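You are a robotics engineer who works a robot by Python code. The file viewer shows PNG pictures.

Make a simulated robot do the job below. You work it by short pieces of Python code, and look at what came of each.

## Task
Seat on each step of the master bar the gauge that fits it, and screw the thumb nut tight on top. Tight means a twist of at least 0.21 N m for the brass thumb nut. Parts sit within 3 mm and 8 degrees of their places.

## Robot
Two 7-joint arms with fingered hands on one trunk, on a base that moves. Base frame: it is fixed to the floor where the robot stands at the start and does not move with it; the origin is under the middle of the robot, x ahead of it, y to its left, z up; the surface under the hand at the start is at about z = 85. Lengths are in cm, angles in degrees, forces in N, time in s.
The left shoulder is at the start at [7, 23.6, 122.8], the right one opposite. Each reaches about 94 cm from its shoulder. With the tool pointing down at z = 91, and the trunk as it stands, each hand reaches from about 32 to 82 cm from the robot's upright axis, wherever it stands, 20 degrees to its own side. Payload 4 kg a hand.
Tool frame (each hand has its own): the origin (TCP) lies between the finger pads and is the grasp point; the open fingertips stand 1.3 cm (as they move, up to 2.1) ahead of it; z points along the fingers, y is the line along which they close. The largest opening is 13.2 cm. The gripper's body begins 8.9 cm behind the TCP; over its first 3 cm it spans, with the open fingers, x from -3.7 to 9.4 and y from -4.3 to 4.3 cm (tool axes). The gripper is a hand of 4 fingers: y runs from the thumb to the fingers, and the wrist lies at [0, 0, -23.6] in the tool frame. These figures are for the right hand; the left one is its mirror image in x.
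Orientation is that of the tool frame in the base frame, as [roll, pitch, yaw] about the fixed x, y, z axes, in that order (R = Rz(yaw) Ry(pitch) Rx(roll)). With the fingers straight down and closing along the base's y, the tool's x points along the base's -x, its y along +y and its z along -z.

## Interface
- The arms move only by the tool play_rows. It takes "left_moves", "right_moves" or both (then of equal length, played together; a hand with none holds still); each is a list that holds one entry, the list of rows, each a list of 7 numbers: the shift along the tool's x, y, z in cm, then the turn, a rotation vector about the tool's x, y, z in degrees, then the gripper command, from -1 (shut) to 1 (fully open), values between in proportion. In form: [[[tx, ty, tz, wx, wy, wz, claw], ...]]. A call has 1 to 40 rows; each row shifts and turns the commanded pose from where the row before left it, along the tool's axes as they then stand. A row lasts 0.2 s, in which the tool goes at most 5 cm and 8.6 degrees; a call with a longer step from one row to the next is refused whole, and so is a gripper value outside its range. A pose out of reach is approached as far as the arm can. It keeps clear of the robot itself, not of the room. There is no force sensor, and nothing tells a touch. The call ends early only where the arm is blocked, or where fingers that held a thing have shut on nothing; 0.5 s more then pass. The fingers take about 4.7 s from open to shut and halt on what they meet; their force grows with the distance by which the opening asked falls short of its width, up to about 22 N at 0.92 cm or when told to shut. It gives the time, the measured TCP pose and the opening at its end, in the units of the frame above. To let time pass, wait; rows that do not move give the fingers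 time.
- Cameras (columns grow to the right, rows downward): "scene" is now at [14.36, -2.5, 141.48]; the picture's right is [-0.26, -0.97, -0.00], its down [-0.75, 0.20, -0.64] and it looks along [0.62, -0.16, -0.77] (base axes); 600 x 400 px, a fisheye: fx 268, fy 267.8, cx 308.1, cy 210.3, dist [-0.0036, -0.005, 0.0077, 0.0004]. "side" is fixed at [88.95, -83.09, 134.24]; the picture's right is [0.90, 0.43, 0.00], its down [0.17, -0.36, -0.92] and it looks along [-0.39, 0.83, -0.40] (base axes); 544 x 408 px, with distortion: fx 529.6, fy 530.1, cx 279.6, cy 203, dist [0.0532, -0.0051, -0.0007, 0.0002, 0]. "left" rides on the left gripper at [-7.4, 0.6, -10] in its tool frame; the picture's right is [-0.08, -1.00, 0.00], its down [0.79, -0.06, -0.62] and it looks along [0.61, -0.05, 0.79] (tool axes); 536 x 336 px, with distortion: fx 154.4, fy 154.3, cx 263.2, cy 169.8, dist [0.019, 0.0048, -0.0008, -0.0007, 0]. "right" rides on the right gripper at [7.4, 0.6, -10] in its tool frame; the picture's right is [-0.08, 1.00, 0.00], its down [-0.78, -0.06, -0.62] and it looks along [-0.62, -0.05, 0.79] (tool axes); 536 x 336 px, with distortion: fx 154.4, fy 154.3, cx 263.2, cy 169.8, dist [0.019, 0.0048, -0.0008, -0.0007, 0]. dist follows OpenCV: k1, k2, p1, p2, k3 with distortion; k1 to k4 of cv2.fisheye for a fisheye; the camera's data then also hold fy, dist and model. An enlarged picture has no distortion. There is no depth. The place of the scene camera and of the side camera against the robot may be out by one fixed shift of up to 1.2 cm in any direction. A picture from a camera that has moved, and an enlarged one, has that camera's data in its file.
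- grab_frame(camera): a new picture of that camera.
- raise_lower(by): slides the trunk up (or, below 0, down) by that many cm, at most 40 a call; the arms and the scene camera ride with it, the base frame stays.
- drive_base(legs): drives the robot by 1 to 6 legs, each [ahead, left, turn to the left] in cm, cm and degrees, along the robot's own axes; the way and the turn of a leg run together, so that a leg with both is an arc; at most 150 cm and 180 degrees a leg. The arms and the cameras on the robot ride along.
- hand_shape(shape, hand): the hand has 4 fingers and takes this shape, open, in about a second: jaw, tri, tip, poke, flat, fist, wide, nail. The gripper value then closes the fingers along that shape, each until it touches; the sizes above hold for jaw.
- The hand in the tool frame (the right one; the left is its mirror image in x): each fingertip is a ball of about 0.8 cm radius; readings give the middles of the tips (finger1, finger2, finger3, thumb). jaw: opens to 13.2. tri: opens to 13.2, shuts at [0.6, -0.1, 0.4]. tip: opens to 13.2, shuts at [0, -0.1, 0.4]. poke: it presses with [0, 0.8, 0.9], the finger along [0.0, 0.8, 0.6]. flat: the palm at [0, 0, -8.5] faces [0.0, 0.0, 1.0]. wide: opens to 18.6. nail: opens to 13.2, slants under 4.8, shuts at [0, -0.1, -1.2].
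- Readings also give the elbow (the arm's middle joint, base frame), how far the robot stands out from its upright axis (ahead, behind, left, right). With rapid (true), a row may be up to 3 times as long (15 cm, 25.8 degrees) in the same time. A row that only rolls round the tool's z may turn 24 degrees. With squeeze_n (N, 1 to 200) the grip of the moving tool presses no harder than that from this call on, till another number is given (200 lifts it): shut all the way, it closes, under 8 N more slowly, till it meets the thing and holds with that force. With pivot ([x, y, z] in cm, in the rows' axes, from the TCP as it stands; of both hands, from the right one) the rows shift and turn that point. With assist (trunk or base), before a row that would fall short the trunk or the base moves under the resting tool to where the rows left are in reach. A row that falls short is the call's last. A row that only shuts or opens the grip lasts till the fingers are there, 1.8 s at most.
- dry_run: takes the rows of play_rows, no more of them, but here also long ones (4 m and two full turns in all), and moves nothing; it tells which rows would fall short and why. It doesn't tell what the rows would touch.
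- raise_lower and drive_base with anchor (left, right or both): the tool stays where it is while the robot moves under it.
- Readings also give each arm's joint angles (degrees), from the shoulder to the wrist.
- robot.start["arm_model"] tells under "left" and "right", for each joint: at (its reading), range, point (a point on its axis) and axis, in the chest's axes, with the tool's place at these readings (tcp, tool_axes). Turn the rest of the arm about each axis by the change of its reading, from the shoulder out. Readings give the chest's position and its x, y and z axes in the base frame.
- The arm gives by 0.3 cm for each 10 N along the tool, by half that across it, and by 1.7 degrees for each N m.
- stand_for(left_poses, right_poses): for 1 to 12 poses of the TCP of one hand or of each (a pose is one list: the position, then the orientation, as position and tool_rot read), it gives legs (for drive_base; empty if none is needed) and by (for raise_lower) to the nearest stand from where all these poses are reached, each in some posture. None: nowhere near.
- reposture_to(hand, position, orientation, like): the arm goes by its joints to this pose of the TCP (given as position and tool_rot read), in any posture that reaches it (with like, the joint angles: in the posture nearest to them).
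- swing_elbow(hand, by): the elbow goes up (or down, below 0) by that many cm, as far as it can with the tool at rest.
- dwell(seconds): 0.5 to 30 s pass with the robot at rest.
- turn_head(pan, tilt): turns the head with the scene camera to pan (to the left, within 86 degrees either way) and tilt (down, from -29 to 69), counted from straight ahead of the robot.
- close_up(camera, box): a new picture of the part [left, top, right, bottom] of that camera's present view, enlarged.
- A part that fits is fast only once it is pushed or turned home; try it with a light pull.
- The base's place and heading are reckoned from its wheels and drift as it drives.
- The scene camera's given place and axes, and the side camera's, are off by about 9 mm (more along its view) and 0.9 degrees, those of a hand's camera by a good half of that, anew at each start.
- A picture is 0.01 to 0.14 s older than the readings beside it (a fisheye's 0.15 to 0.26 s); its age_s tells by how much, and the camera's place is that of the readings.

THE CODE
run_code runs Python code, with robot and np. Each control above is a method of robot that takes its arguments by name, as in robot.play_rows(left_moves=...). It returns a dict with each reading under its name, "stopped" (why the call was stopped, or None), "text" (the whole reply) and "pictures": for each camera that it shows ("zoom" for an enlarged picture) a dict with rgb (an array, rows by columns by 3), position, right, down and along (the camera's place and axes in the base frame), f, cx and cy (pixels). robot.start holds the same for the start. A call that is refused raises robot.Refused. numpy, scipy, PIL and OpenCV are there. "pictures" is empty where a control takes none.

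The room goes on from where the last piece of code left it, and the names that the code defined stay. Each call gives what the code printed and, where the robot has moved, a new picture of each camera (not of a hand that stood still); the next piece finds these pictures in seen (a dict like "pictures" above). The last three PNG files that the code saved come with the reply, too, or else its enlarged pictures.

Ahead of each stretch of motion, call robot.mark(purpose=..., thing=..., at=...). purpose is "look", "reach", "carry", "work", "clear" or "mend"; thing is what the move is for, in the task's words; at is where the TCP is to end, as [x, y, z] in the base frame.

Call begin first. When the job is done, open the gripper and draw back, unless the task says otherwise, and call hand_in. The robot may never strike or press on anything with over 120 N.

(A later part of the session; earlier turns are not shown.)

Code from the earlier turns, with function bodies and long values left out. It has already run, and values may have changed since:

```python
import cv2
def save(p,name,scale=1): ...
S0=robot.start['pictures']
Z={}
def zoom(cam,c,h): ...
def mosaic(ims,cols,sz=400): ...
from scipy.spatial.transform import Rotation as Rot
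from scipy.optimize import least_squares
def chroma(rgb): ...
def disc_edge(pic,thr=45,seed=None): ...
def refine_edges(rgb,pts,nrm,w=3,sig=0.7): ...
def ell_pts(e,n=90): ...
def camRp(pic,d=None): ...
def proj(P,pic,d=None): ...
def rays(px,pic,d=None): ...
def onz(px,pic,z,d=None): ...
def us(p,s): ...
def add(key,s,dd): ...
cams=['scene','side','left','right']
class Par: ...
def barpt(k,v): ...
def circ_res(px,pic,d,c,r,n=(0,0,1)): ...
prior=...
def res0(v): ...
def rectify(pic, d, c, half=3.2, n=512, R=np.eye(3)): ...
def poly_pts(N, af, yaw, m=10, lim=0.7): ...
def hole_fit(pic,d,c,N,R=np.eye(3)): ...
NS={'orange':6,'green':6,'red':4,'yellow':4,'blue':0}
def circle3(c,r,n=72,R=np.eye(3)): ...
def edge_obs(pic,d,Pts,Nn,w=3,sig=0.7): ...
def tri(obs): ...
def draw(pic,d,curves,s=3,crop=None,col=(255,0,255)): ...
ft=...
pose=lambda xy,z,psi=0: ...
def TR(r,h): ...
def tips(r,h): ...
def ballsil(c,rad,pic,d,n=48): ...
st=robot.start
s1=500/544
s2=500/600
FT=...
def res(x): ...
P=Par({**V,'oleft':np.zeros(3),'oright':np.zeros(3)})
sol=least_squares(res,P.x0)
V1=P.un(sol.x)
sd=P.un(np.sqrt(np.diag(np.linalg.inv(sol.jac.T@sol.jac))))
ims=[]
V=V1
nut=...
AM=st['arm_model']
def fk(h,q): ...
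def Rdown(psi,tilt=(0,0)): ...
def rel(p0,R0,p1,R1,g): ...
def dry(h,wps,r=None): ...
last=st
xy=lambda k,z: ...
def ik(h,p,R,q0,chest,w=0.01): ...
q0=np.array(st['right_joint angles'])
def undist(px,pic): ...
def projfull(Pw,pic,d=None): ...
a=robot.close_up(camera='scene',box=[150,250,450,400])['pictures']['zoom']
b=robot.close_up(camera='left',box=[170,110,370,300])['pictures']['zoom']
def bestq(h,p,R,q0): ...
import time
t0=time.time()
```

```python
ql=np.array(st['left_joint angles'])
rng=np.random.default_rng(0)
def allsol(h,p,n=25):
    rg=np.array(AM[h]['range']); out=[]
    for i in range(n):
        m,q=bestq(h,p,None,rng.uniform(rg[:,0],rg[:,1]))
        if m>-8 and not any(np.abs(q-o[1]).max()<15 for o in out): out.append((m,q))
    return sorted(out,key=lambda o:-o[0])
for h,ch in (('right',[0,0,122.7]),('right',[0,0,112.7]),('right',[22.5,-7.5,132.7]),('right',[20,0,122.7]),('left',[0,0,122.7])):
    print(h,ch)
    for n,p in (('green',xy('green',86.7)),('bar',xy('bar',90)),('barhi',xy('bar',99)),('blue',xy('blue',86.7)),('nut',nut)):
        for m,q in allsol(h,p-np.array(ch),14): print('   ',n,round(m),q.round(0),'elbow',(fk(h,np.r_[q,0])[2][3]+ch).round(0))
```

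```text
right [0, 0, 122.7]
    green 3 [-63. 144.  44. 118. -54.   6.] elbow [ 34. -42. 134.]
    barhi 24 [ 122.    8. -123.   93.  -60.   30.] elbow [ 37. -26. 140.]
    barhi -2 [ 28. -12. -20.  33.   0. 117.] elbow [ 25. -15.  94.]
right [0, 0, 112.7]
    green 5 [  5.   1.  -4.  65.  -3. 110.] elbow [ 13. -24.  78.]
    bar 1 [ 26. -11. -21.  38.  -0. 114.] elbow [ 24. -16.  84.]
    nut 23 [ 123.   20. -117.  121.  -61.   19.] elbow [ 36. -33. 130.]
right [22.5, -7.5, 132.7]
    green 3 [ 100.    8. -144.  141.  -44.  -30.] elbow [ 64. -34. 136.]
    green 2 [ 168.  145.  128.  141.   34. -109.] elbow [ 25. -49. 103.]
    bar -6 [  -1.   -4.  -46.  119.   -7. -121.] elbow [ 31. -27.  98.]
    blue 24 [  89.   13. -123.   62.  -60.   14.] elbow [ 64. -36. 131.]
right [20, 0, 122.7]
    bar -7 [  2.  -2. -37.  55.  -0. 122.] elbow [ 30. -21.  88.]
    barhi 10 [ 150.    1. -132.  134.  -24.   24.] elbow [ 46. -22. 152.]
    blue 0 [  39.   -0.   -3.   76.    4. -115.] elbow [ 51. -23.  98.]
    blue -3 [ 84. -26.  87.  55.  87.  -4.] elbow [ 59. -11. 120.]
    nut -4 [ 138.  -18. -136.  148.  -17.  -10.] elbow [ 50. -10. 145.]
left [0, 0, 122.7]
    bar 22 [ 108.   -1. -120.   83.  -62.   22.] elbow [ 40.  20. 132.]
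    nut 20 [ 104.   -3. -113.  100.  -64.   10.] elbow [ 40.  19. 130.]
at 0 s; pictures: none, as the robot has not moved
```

```python
qm=np.array([110,10,-123,100,-58,15,70.]); ch0=np.array([.39,-.11,122.7])
for n,p in (('green',xy('green',86.7)),('greenhi',xy('green',101)),('red',xy('red',86.7)),('bar',xy('bar',90)),('barhi',xy('bar',99)),('nut',nut)):
    m,q=bestq('right',p-ch0,None,qm); q7,e=ik('right',p,Rdown(0),np.r_[q,70],ch0); print(n,round(m),q7.round(0))
for z in (98,102,108):
  for like in ([110,10,-123,100,-58,15,70],[140,30,-140,120,-58,25,70],[130,35,-130,120,-70,25,70]):
    qt,e=ik('right',xy('green',z),Rdown(-26),np.array(like,float),ch0)
    path=np.array([fk('right',q0+(qt-q0)*s)[0]+ch0 for s in np.linspace(0,1,7)])
    print(z,qt.round(0),round(e,2),path.round(0).tolist())
res_=[]
for hd in (0,15,30):
  for x in (8,12,16,20):
    for y in (0,-6,-12):
      for dz in (0,):
        Rz=Rot.from_euler('z',hd,degrees=True).as_matrix()
        ms=[bestq('right',Rz.T@(p-[x,y,122.7+dz]),None,qm)[0] for p in (xy('blue',86.7),xy('bar',94),xy('bar',99),nut,nut+[0,0,10],xy('green',86.7),xy('green',97),xy('red',93))]
        res_.append((min(ms[:5]),hd,x,y,dz,np.round(ms)))
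for r in sorted(res_,key=lambda r:-r[0])[:14]: print(r)
```

```text
green 21 [ 110.   41. -126.  118.  -63.    3.   74.]
greenhi 18 [ 134.   40. -128.  122.  -66.   23.   76.]
red 19 [ 111.   47. -132.   94.  -63.   12.   45.]
bar 24 [ 109.    9. -121.   92.  -62.   18.   82.]
barhi 24 [ 121.    9. -121.   94.  -63.   29.   83.]
nut 25 [ 108.   19. -120.  118.  -61.    4.   96.]
98 [ 126.   42. -124.  122.  -69.   18.  102.] 0.0 [[45.0, -33.0, 114.0], [42.0, -43.0, 113.0], [41.0, -42.0, 106.0], [43.0, -33.0, 101.0], [44.0, -22.0, 99.0], [43.0, -17.0, 97.0], [45.0, -21.0, 98.0]]
98 [ 135.   36. -137.  123.  -57.   21.  104.] 0.0 [[45.0, -33.0, 114.0], [42.0, -43.0, 112.0], [42.0, -40.0, 105.0], [44.0, -29.0, 101.0], [44.0, -17.0, 99.0], [42.0, -13.0, 97.0], [45.0, -21.0, 98.0]]
98 [ 128.   41. -127.  122.  -67.   19.  102.] 0.0 [[45.0, -33.0, 114.0], [42.0, -43.0, 112.0], [41.0, -42.0, 106.0], [43.0, -32.0, 101.0], [44.0, -21.0, 99.0], [43.0, -16.0, 97.0], [45.0, -21.0, 98.0]]
102 [ 130.   42. -122.  121.  -72.   23.  101.] 0.0 [[45.0, -33.0, 114.0], [42.0, -43.0, 113.0], [41.0, -42.0, 107.0], [43.0, -33.0, 103.0], [44.0, -22.0, 101.0], [43.0, -17.0, 101.0], [45.0, -21.0, 102.0]]
102 [ 140.   36. -136.  123.  -59.   27.  104.] 0.0 [[45.0, -33.0, 114.0], [42.0, -43.0, 113.0], [42.0, -40.0, 107.0], [44.0, -29.0, 103.0], [44.0, -17.0, 102.0], [43.0, -13.0, 101.0], [45.0, -21.0, 102.0]]
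102 [ 133.   41. -125.  122.  -70.   24.  102.] 0.0 [[45.0, -33.0, 114.0], [42.0, -43.0, 113.0], [41.0, -42.0, 107.0], [43.0, -32.0, 103.0], [44.0, -21.0, 102.0], [43.0, -16.0, 101.0], [45.0, -21.0, 102.0]]
108 [ 136.   41. -118.  119.  -78.   31.   98.] 0.0 [[45.0, -33.0, 114.0], [42.0, -43.0, 114.0], [41.0, -42.0, 109.0], [43.0, -33.0, 106.0], [44.0, -23.0, 105.0], [44.0, -17.0, 106.0], [45.0, -21.0, 108.0]]
108 [ 147.   36. -134.  120.  -64.   35.  101.] 0.0 [[45.0, -33.0, 114.0], [42.0, -42.0, 114.0], [41.0, -40.0, 109.0], [44.0, -29.0, 106.0], [44.0, -18.0, 106.0], [43.0, -14.0, 106.0], [45.0, -21.0, 108.0]]
108 [ 139.   40. -122.  119.  -74.   32.   99.] 0.0 [[45.0, -33.0, 114.0], [42.0, -43.0, 114.0], [41.0, -41.0, 109.0], [43.0, -32.0, 106.0], [44.0, -21.0, 106.0], [43.0, -17.0, 106.0], [45.0, -21.0, 108.0]]
(np.float64(13.901671934049267), 0, 16, -12, 0, array([17., 19., 20., 17., 14.,  3., -2.,  9.]))
(np.float64(9.01461151932139), 0, 20, -12, 0, array([21., 18., 20., 13.,  9., -2., -8.,  2.]))
(np.float64(7.01214141159615), 15, 12, -12, 0, array([18., 27., 28., 11.,  7., -2., -7.,  6.]))
(np.float64(3.708967622580184), 0, 16, -6, 0, array([18., 26., 26.,  8.,  4., -1., -7., 11.]))
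(np.float64(3.1618632853458917), 15, 8, -12, 0, array([ 3., 26., 26., 16., 12.,  5., -0., 10.]))
(np.float64(3.131804692648479), 15, 8, -6, 0, array([12., 25., 25.,  8.,  3.,  1., -4.,  3.]))
(np.float64(3.047603271253837), 15, 16, -12, 0, array([ 20.,  23.,  23.,   8.,   3.,  -7., -14.,  -1.]))
(np.float64(-0.01836893117219951), 15, 20, -12, 0, array([ 20.,  18.,  18.,   5.,  -0., -12., -19.,  -9.]))
(np.float64(-0.31370163661388784), 30, 8, -12, 0, array([ 17.,  22.,  21.,   4.,  -0.,  -6., -13.,   6.]))
(np.float64(-0.9492533834250327), 0, 20, -6, 0, array([ 21.,  21.,  20.,   4.,  -1.,  -7., -14.,   3.]))
(np.float64(-2.234873663808414), 15, 12, -6, 0, array([ 18.,  20.,  20.,   3.,  -2.,  -5., -12.,  -2.]))
(np.float64(-4.045213051653381), 15, 8, 0, 0, array([14., 20., 20.,  1., -4.,  0., -6., -8.]))
(np.float64(-4.446944592197521), 0, 16, 0, 0, array([18., 19., 19.,  1., -4., -3., -9.,  9.]))
(np.float64(-4.485294848983129), 30, 12, -12, 0, array([ 18.,  16.,  15.,   1.,  -4., -12., -20.,  -2.]))
at 0 s; pictures: none, as the robot has not moved
```

```python
def show(r,h='right'):
    print('t',r['time_s'],'stopped',r['stopped'],'pos',r[h+'_position'],'rot',r[h+'_tool_rot'],'w',r[h+'_grip_width'],'\n tips',r[h+'_fingertips'],'\n q',r[h+'_joint angles'],'chest',r['chest position'],'base',r['robot x, y, heading'])
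robot.mark(purpose='reach',thing='green hex gauge',at=[*map(float,V['green']),86.7])
try:
    last=robot.reposture_to(hand='right',position=[*map(float,V['green']),98.0],orientation=[180,0,154],like=[132,38,-131,122,-62,20,103])
    print(last['text'])
except robot.Refused as e: print('refused',e)
```

```text
time_s: 6.7
left_position: [47.81, 8.48, 121.03]
left_tool_rot: [179.8, -0.1, -180.0]
left_grip_width: 13.16
left_shape: jaw
left_fingertips: [[-2.21, 7.46, 0.54], [-0.01, 7.38, 0.47], [2.31, 7.39, 0.55], [0.02, -7.67, 0.42]]
left_joint angles: [143.6, 17.5, -112.3, 95.3, -83.7, 49.8, -109.9]
left_elbow: [27.97, 31.22, 149.3]
right_position: [45.03, -21.39, 98.18]
right_tool_rot: [-179.9, -0.1, 154.2]
right_grip_width: 13.19
right_shape: jaw
right_fingertips: [[2.3, 7.44, 0.55], [0.04, 7.38, 0.48], [-2.32, 7.41, 0.5], [-0.01, -7.48, 0.36]]
right_joint angles: [129.5, 40.1, -128.0, 123.0, -65.6, 19.0, 102.9]
right_elbow: [29.91, -43.85, 139.33]
trunk travel left (down, up): [-70.7, 23.3]
robot x, y, heading: [0.34, 0.12, 0.0]
stands out: [57.8, 28.8, 38.5, 52.2]
chest position: [0.44, -0.14, 122.73]
chest axes: [[1.0, 0.0, -0.0033], [0.0, 1.0, 0.0006], [0.0033, -0.0006, 1.0]]
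head pan, tilt: [-14.9, 50.3]
at 7 s; pictures: scene, right, side
```

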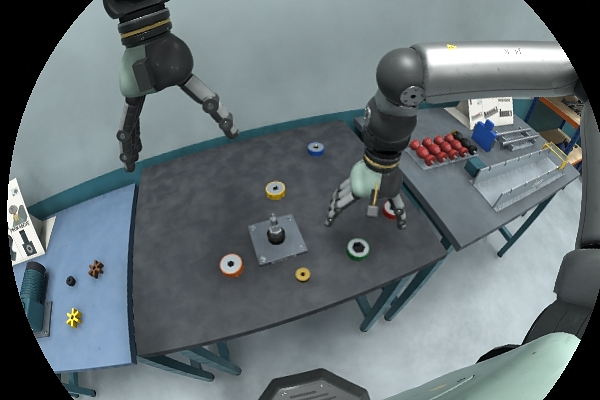

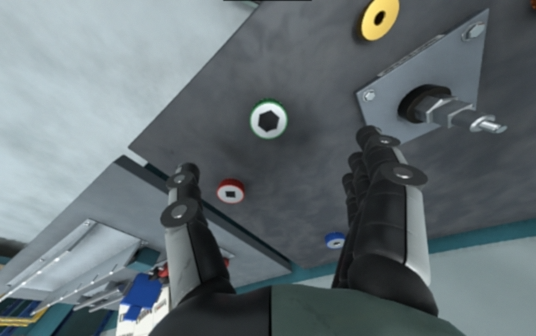

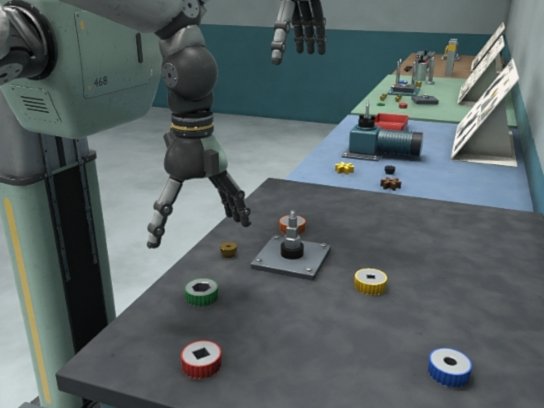

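```python
def look(cam,Pw,half=None,rad=3.6):
    full=robot.grab_frame(camera=cam)['pictures'][cam]
    c=projfull(Pw,full,V[cam])[0]
    if half is None:
        pts=projfull(ballsil(np.array(Pw,float),rad,full,V[cam],12),full,V[cam]); lo=pts.min(0); hi=pts.max(0)
    else: lo=c-half; hi=c+half
    H,W=full['rgb'].shape[:2]
    box=[max(0,int(lo[0])),max(0,int(lo[1])),min(W,int(hi[0])+1),min(H,int(hi[1])+1)]
    return robot.close_up(camera=cam,box=box)['pictures']['zoom']
def disc_obs(p,seed=None,thr=45):
    c=disc_edge(p,seed=seed,thr=thr)
    e=cv2.fitEllipse(c.astype(np.float32)); pts,nn=ell_pts(e); q,g,ok=refine_edges(p['rgb'],pts+0.5*nn,nn,w=2); return q[ok]
def disc_pose(px,pic,d,c0,free=False):
    f=lambda x:circ_res(px,pic,d,x[:3],V['r'],np.r_[x[3:],1]/np.linalg.norm(np.r_[x[3:],1]) if free else (0,0,1))
    s=least_squares(f,np.r_[c0,0,0] if free else c0,loss='soft_l1',f_scale=.5); return s.x,s.fun.std()
for g in ('green','red'):
    p=look('right',xy(g,V['zt'])); px=disc_obs(p); print(g,disc_pose(px,p,V['right'],xy(g,V['zt'])),xy(g,V['zt']))
ims=[]
for c in ('side','scene','right'):
    for k in (1,3):
        p=look(c,tips(last,'right')[k],rad=3.5)
        ims.append(np.array(draw(p,V[c],[ballsil(t,r_,p,V[c]) for t,r_ in zip(tips(last,'right'),(.8,.8,.8,.9))],1)))
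mosaic(ims,3,544).save('a.png')
```

```text
green (array([ 45.185, -21.461,  87.014]), np.float64(0.1163750896636006)) [ 45.098 -21.36   87.041]
red (array([ 54.42 , -35.396,  87.007]), np.float64(0.11732526182568695)) [ 54.313 -35.298  87.041]
at 7 s; pictures: a.png
```

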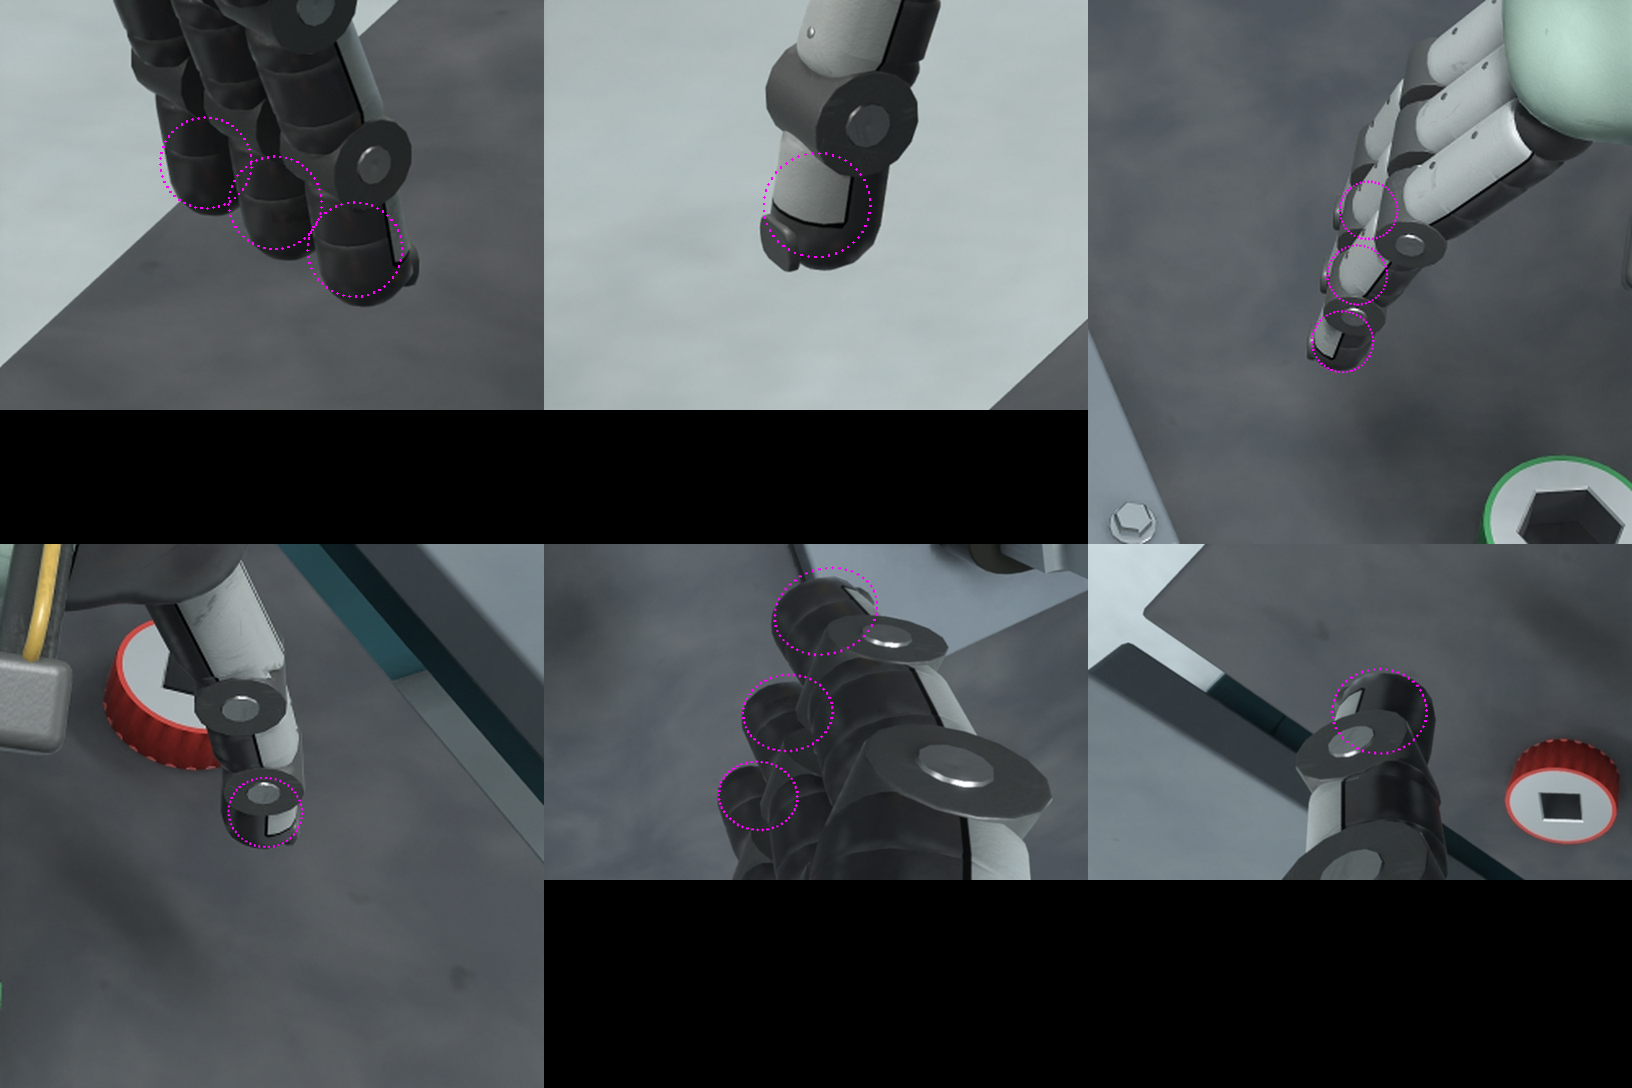

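```python
from scipy.spatial.transform import Slerp
CMD={'right':(xy('green',98.0),Rdown(-26)),'left':TR(last,'left')}
GR={'right':1.0,'left':1.0}
gw=lambda w:w/13.2*2-1
def ease(n):
    t=np.arange(1,n+1)/n; return 0.5-0.5*np.cos(np.pi*t)
def bez(C,s):
    C=np.array(C,float)
    while len(C)>1: C=C[:-1]*(1-s)+C[1:]*s
    return C[0]
def seg(h,ctrl,R1,n,g=None,start=None,lin=False):
    p0,R0=(start or CMD[h])[:2]; g0=start[2] if start else GR[h]
    C=[p0]+[np.array(c,float) for c in ctrl]
    u=np.linspace(0,1,200); pts=np.array([bez(C,s) for s in u]); L=np.r_[0,np.cumsum(np.linalg.norm(np.diff(pts,axis=0),axis=1))]+u*1e-9
    sl=Slerp([0,1],Rot.from_matrix([R0,R0 if R1 is None else R1]))
    ss=np.arange(1,n+1)/n if lin else ease(n)
    return [(bez(C,np.interp(s*L[-1],L,u)),sl(min(s,1)).as_matrix(),g0 if g is None else g) for s in ss]
def mkrows(h,poses):
    p,R=CMD[h]; rows=[]
    for q,Rq,g in poses: rows.append(rel(p,R,q,Rq,g)); p,R=q,Rq
    return rows
def play(right=None,left=None,check=True,**kw):
    global last
    a={}
    if right: a['right_moves']=[mkrows('right',right)]
    if left: a['left_moves']=[mkrows('left',left)]
    if check:
        t=robot.dry_run(**a)['text']
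        if 'every row is in reach' not in t: print(t); raise RuntimeError('not in reach')
    last=robot.play_rows(**a,**kw)
    for h,ps in (('right',right),('left',left)):
        if ps: CMD[h]=ps[-1][:2]; GR[h]=ps[-1][2]; show(last,h); print(' cmd',CMD[h][0],Rot.from_matrix(CMD[h][1]).as_euler('xyz',degrees=True))
    if last['stopped'] or 'short' in last['text']: print(last['text'])
    return last
gpos=np.array([45.14,-21.41])
play(right=seg('right',[[*gpos,87.7]],Rdown(-26),11,gw(7.4)),left=seg('left',[[46,29,119]],None,11,1.0));
```

```text
t 9.7 stopped None pos [45.01, -21.25, 87.77] rot [-179.8, -0.1, 154.2] w 7.34 
 tips [[2.3, 4.41, 0.52], [-0.04, 4.4, 0.49], [-2.34, 4.43, 0.48], [0.03, -4.52, 0.41]] 
 q [111.9, 40.8, -125.8, 119.5, -64.0, 4.4, 100.4] chest [0.44, 0.11, 122.62] base [0.34, 0.12, 0.0]
 cmd [ 45.14 -21.41  87.7 ] [180.   0. 154.]
t 9.7 stopped None pos [45.86, 29.17, 118.96] rot [179.8, -0.1, -180.0] w 13.16 
 tips [[-2.21, 7.46, 0.54], [-0.01, 7.38, 0.47], [2.31, 7.39, 0.55], [0.02, -7.67, 0.42]] 
 q [159.8, 37.7, -138.8, 107.9, -80.2, 47.9, -129.2] chest [0.44, 0.11, 122.62] base [0.34, 0.12, 0.0]
 cmd [ 46.  29. 119.] [179.8  -0.1 180. ]
at 10 s; pictures: scene, right, left, side
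```

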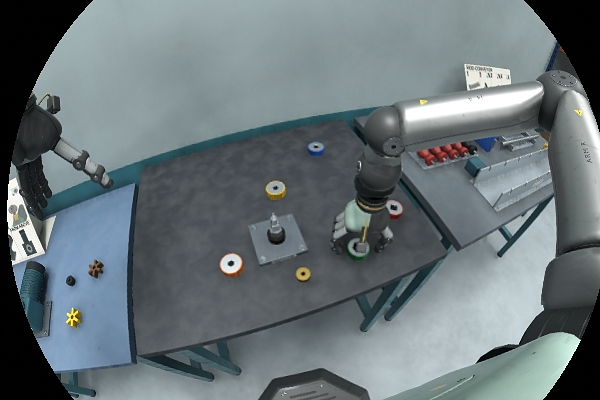

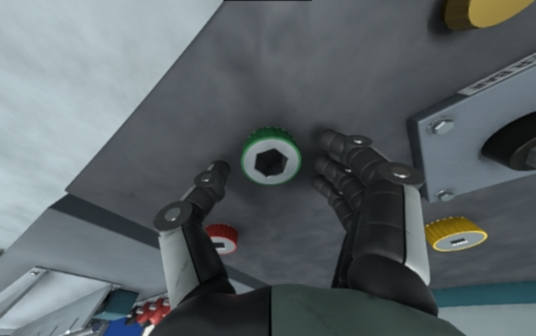

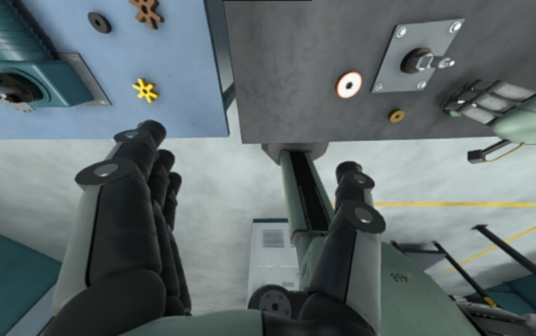

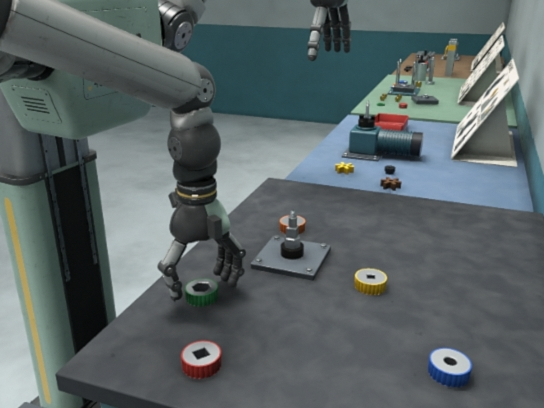

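```python
def in_tool(Pw,r=None,h='right'):
    p,R=TR(r or last,h); return R.T@(np.array(Pw)-p)
p=look('right',xy('green',V['zt'])); px=disc_obs(p); x,e=disc_pose(px,p,V['right'],xy('green',V['zt'])); print(x,e,in_tool(x))
print(disc_pose(px,p,V['right'],xy('green',V['zt']),True))
print('cam in tool',in_tool(p['position']),TR(last,'right')[1].T@camRp(p)[0])
print('cam in tool start',in_tool(S0['right']['position'],st),TR(st,'right')[1].T@camRp(S0['right'])[0])
p2=look('side',xy('green',87),rad=6)
draw(p2,V['side'],[ballsil(t,r_,p2,V['side']) for t,r_ in zip(tips(last,'right'),(.8,.8,.8,.9))]+[circle3(xy('green',V['zt']),V['r'])[0]],2).save('a.png')
p3=look('right',xy('green',87),rad=6)
draw(p3,V['right'],[ballsil(t,r_,p3,V['right']) for t,r_ in zip(tips(last,'right'),(.8,.8,.8,.9))]+[circle3(xy('green',V['zt']),V['r'])[0]],2.5).save('b.png')
```

```text
Traceback (most recent call last):
  File "code16", line 4, in <module>
    p=look('right',xy('green',V['zt'])); px=disc_obs(p); x,e=disc_pose(px,p,V['right'],xy('green',V['zt'])); print(x,e,in_tool(x))
                                            ~~~~~~~~^^^
  File "code14", line 13, in disc_obs
    e=cv2.fitEllipse(c.astype(np.float32)); pts,nn=ell_pts(e); q,g,ok=refine_edges(p['rgb'],pts+0.5*nn,nn,w=2); return q[ok]
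                     ^^^^^^^^
AttributeError: 'NoneType' object has no attribute 'astype'
at 10 s; pictures: 067_zoom.png
```

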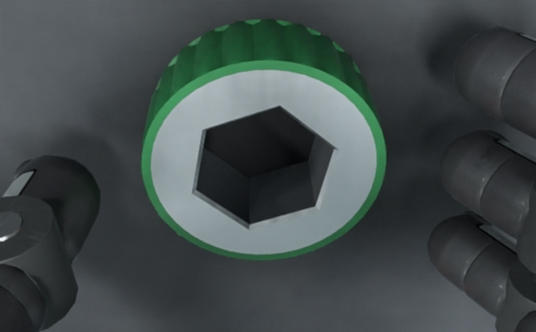

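```python
def disc_obs(p,seed=None):
    for thr in (45,35,25,18):
        c=disc_edge(p,seed=seed,thr=thr)
        if c is not None: break
    e=cv2.fitEllipse(c.astype(np.float32)); pts,nn=ell_pts(e); q,g,ok=refine_edges(p['rgb'],pts+0.5*nn,nn,w=2); return q[ok]
px=disc_obs(p); x,e=disc_pose(px,p,V['right'],xy('green',V['zt'])); print(x,e,in_tool(x))
print(disc_pose(px,p,V['right'],xy('green',V['zt']),True))
print('cam in tool',in_tool(p['position']),TR(last,'right')[1].T@camRp(p)[0])
print('cam in tool start',in_tool(S0['right']['position'],st),TR(st,'right')[1].T@camRp(S0['right'])[0])
p2=look('side',xy('green',87),rad=6)
draw(p2,V['side'],[ballsil(t,r_,p2,V['side']) for t,r_ in zip(tips(last,'right'),(.8,.8,.8,.9))]+[circle3(xy('green',V['zt']),V['r'])[0]],2).save('a.png')
p3=look('right',xy('green',87),rad=4.5)
draw(p3,V['right'],[ballsil(t,r_,p3,V['right']) for t,r_ in zip(tips(last,'right'),(.8,.8,.8,.9))]+[circle3(xy('green',V['zt']),V['r'])[0]],2.5).save('b.png')
```

```text
[ 45.148 -21.446  87.071] 0.11409827955258699 [-0.21  -0.114  0.699]
(array([ 45.149, -21.447,  87.068,  -0.001,  -0.001]), np.float64(0.10799149868535365))
cam in tool [  7.206   0.589 -10.06 ] [[-0.078 -0.786 -0.614]
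 [ 0.997 -0.062 -0.047]
 [-0.001 -0.615  0.788]]
cam in tool start [ 7.377  0.577 -9.936] [[-0.078 -0.784 -0.615]
 [ 0.997 -0.061 -0.048]
 [ 0.    -0.617  0.787]]
at 10 s; pictures: a.png, b.png
```

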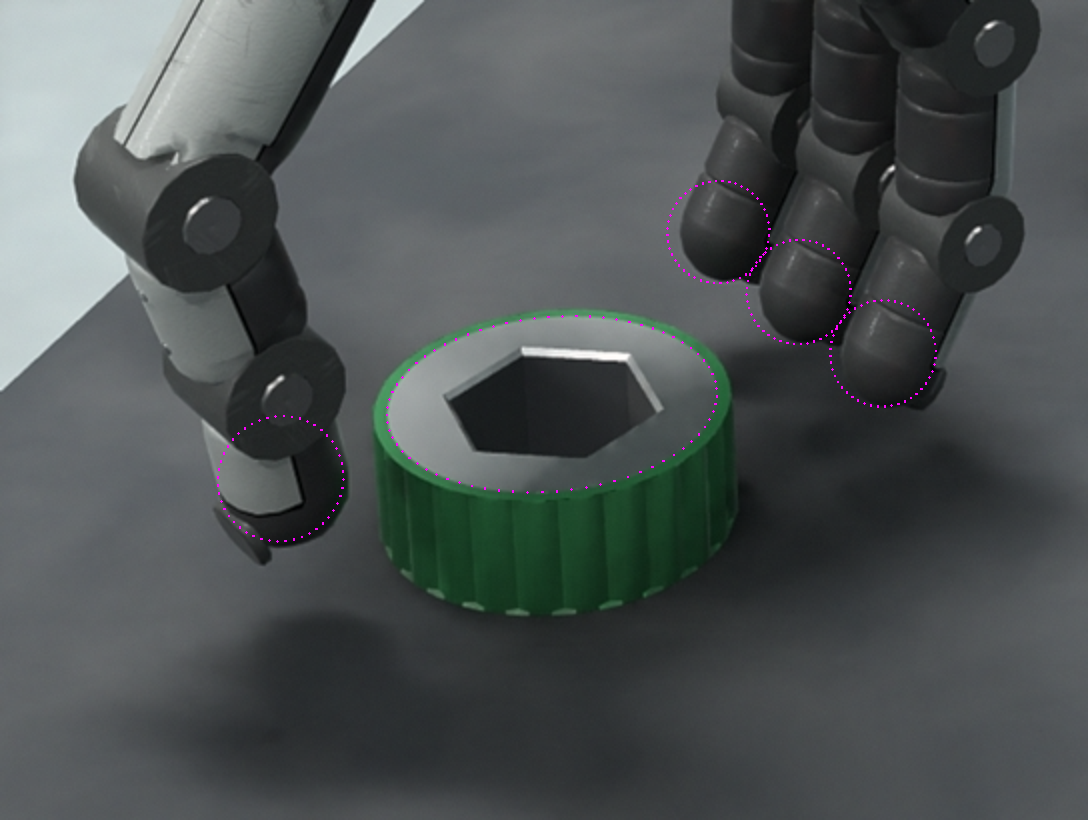

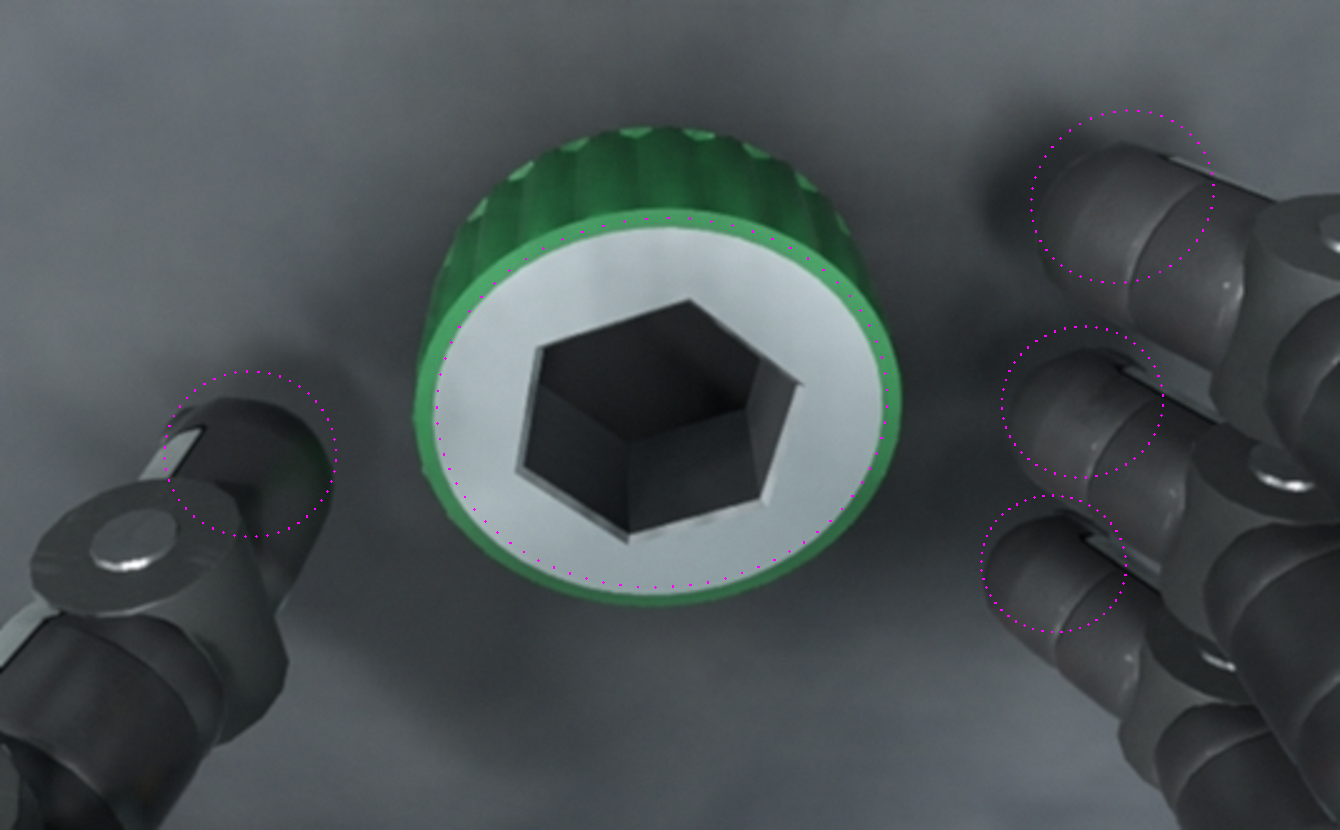

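```python
def hold(h,n,g,start=None):
    p,R=(start or CMD[h])[:2]; return [(p,R,g)]*n
a=seg('right',[[45.13,-21.44,86.7]],None,3,gw(6.6))
a+=hold('right',1,-1,a[-1])
play(right=a,squeeze_n=15)
def tcp_cam(pic=None):
    pic=pic or robot.grab_frame(camera='right')['pictures']['right']
    Rc,pc=camRp(pic); R=Rc@RCT.T; return pc-R@np.array([7.4,.6,-10]),R
u,s,vt=np.linalg.svd(np.array([[-0.078,-0.785,-0.6145],[0.997,-0.0615,-0.0478],[0,-0.616,0.7875]])); RCT=u@vt
def held(g,c0,show_=True):
    p=look('right',c0); px=disc_obs(p); x,e=disc_pose(px,p,V['right'],np.array(c0,float),True)
    n=np.r_[x[3:],1]; n/=np.linalg.norm(n); Rn=Rot.align_vectors([n],[[0,0,1]])[0].as_matrix()
    hf,he=hole_fit(p,V['right'],x[:3],NS[g],Rn)
    tp,tR=tcp_cam(p)
    print('top centre',x[:3],'tilt deg',np.degrees(x[3:]),'rms',round(e,2),'hole',hf,round(he,3),'\n tcp(cam)',tp,Rot.from_matrix(tR).as_euler('xyz',degrees=True),'in tool',tR.T@(x[:3]-tp),'n in tool',np.degrees((tR.T@n)[:2]))
    return x[:3],n,hf,p
c,n,hf,p=held('green',xy('green',87))
save(look('side',xy('green',87),rad=5),'a.png',2); save(p,'b.png',2)
```

```text
t 12.8 stopped None pos [45.15, -21.32, 86.72] rot [-179.9, -0.1, 154.2] w 4.21 
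 tips [[2.29, 2.29, 0.57], [-0.01, 3.05, 0.48], [-2.34, 2.13, 0.53], [0.0, -3.52, 0.3]] 
 q [110.4, 40.6, -126.1, 118.9, -63.2, 3.1, 100.0] chest [0.44, 0.1, 122.62] base [0.34, 0.12, 0.0]
 cmd [ 45.13 -21.44  86.7 ] [180.   0. 154.]
top centre [ 44.995 -21.493  87.158] tilt deg [-0.041  0.321] rms 0.11 hole [-0.065 -0.002  2.861 21.017] 0.036 
 tcp(cam) [ 45.043 -21.379  86.796] [-179.802   -0.125  154.142] in tool [-0.006 -0.125 -0.362] n in tool [0.302 0.073]
at 13 s; pictures: scene, right, side, a.png, b.png
```

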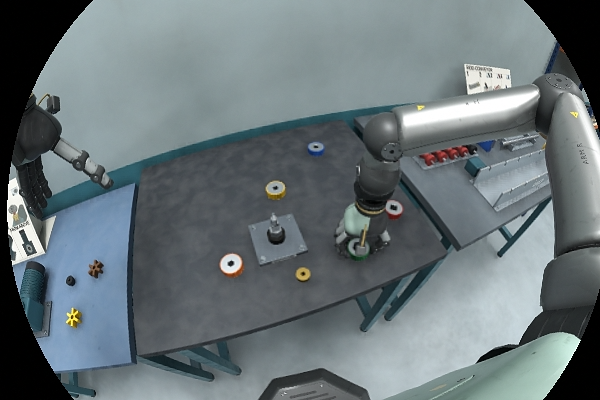

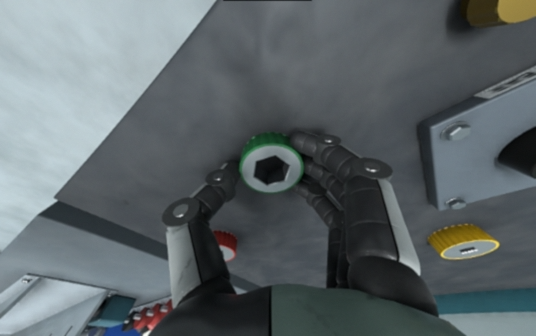

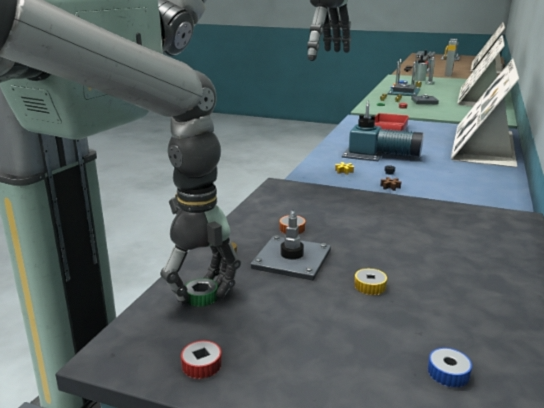

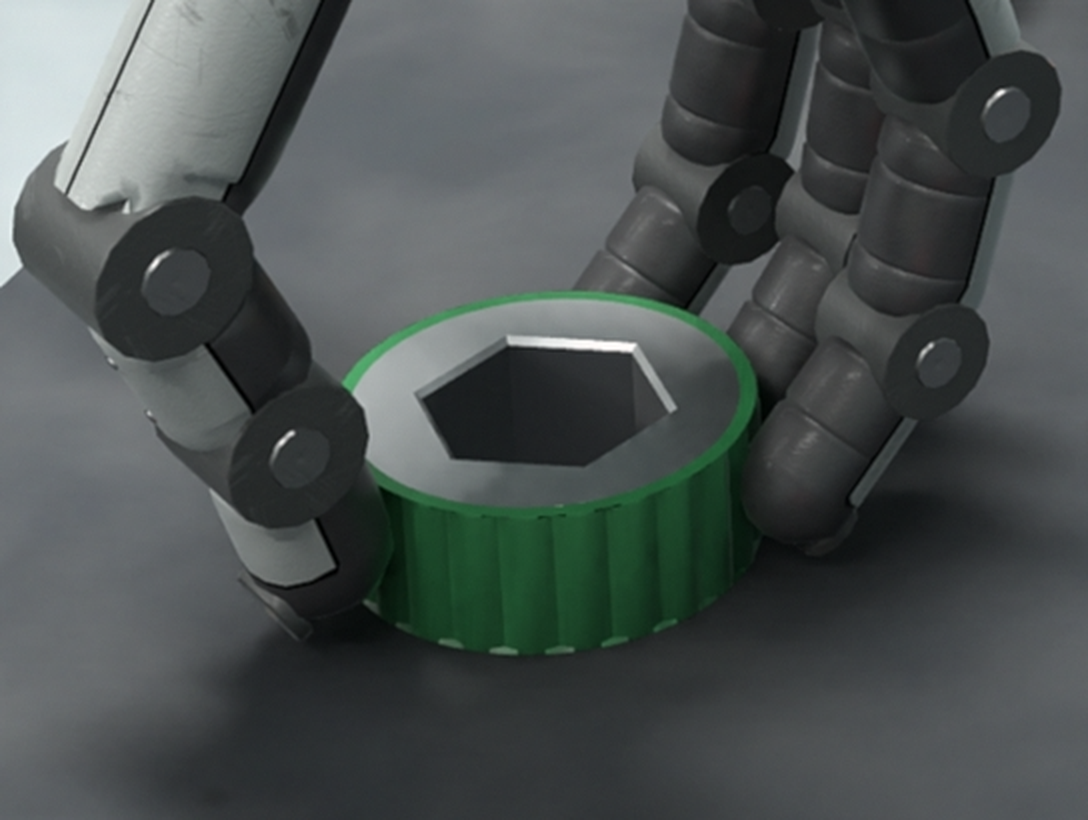

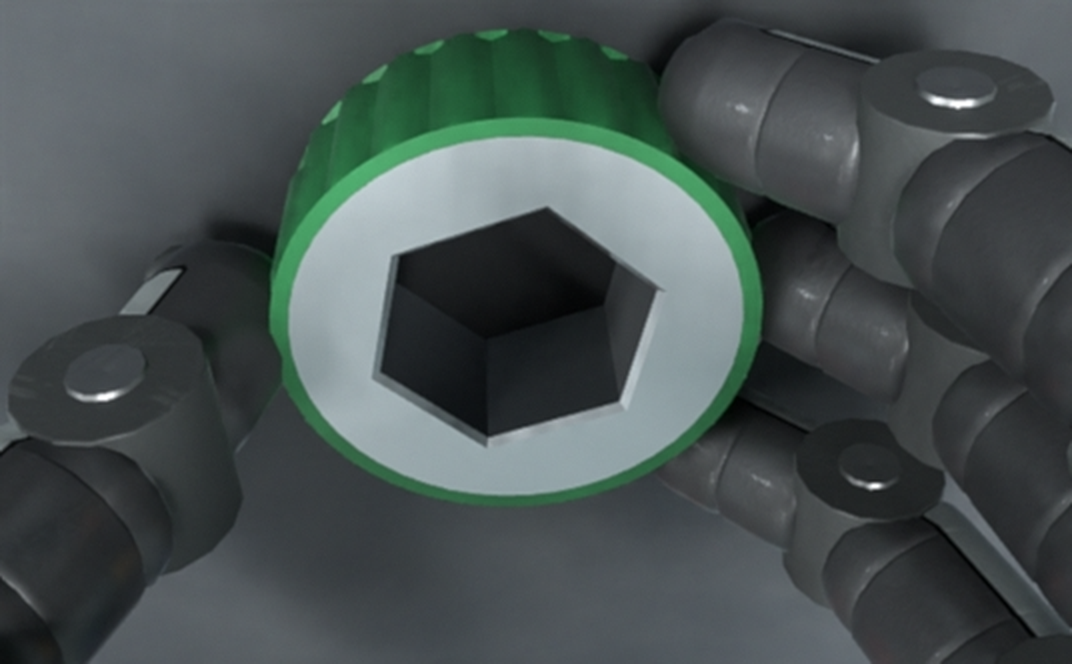

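```python
robot.mark(purpose='carry',thing='green hex gauge',at=[53.25,-3.1,89.7])
B=V['bar']
a=seg('right',[[45.13,-21.44,100],[49.5,-11,101.5],[B[0]+.1,B[1]+.07,97.9]],Rdown(-40.5),14)
print(np.array([x[0] for x in a]).round(1).tolist())
play(right=a)
c,n,hf,p=held('green',CMD['right'][0]+[0,0,.33])
def barmodel(v=None):
    v=v or V; b=v['bar']; C=[circle3([*b,v['ztip']],.3,24)[0],circle3([*b,v['zhb']],2.2)[0],circle3([*b,v['zhb']+5.75],.8,36)[0]]
    for N,r,y,zs in ((6,v['rh'],v['yawb'],(v['zhb'],v['zht'])),(4,v['rs'],45+v['yawb'],(v['zsb'],v['zst']))):
        for z in zs: C.append(poly_pts(N,2*r*np.cos(np.pi/N),y,8,1)[0]+[*b,z])
    for a in (45,135,225,315): C.append(circle3(barpt(('b',a),v),.45,16)[0])
    return C
ims=[]
for cam in ('side','scene','left','right'):
    q=look(cam,xy('bar',94),rad=6.5); Z[cam,'now']=q
    ims.append(np.array(draw(q,V[cam],barmodel()+[circle3(c,V['r'])[0]],1.5)))
mosaic(ims,2,800).save('a.png')
```

```text
[[45.1, -21.4, 87.1], [45.1, -21.4, 88.1], [45.2, -21.2, 89.8], [45.4, -20.8, 92.0], [45.8, -19.8, 94.4], [46.6, -18.0, 96.7], [47.6, -15.6, 98.4], [48.8, -12.9, 99.4], [50.0, -10.2, 99.6], [51.1, -7.7, 99.3], [52.1, -5.8, 98.9], [52.8, -4.3, 98.4], [53.2, -3.4, 98.0], [53.3, -3.1, 97.9]]
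t 16.7 stopped None pos [53.37, -3.11, 97.85] rot [-179.9, -0.2, 139.4] w 4.21 
 tips [[2.29, 2.29, 0.57], [-0.01, 3.05, 0.48], [-2.34, 2.13, 0.53], [0.0, -3.52, 0.3]] 
 q [114.8, 11.5, -113.3, 92.8, -70.7, 23.4, 120.9] chest [0.42, 0.18, 122.8] base [0.34, 0.12, 0.0]
 cmd [53.33  -3.111 97.9  ] [180.    0.  139.5]
top centre [53.243 -3.218 98.393] tilt deg [0.029 0.397] rms 0.11 hole [-0.341  0.085  3.217  6.058] 0.164 
 tcp(cam) [53.318 -3.117 98.037] [-179.841   -0.113  139.427] in tool [-0.008 -0.126 -0.355] n in tool [0.35  0.161]
at 17 s; pictures: scene, right, side, a.png
```

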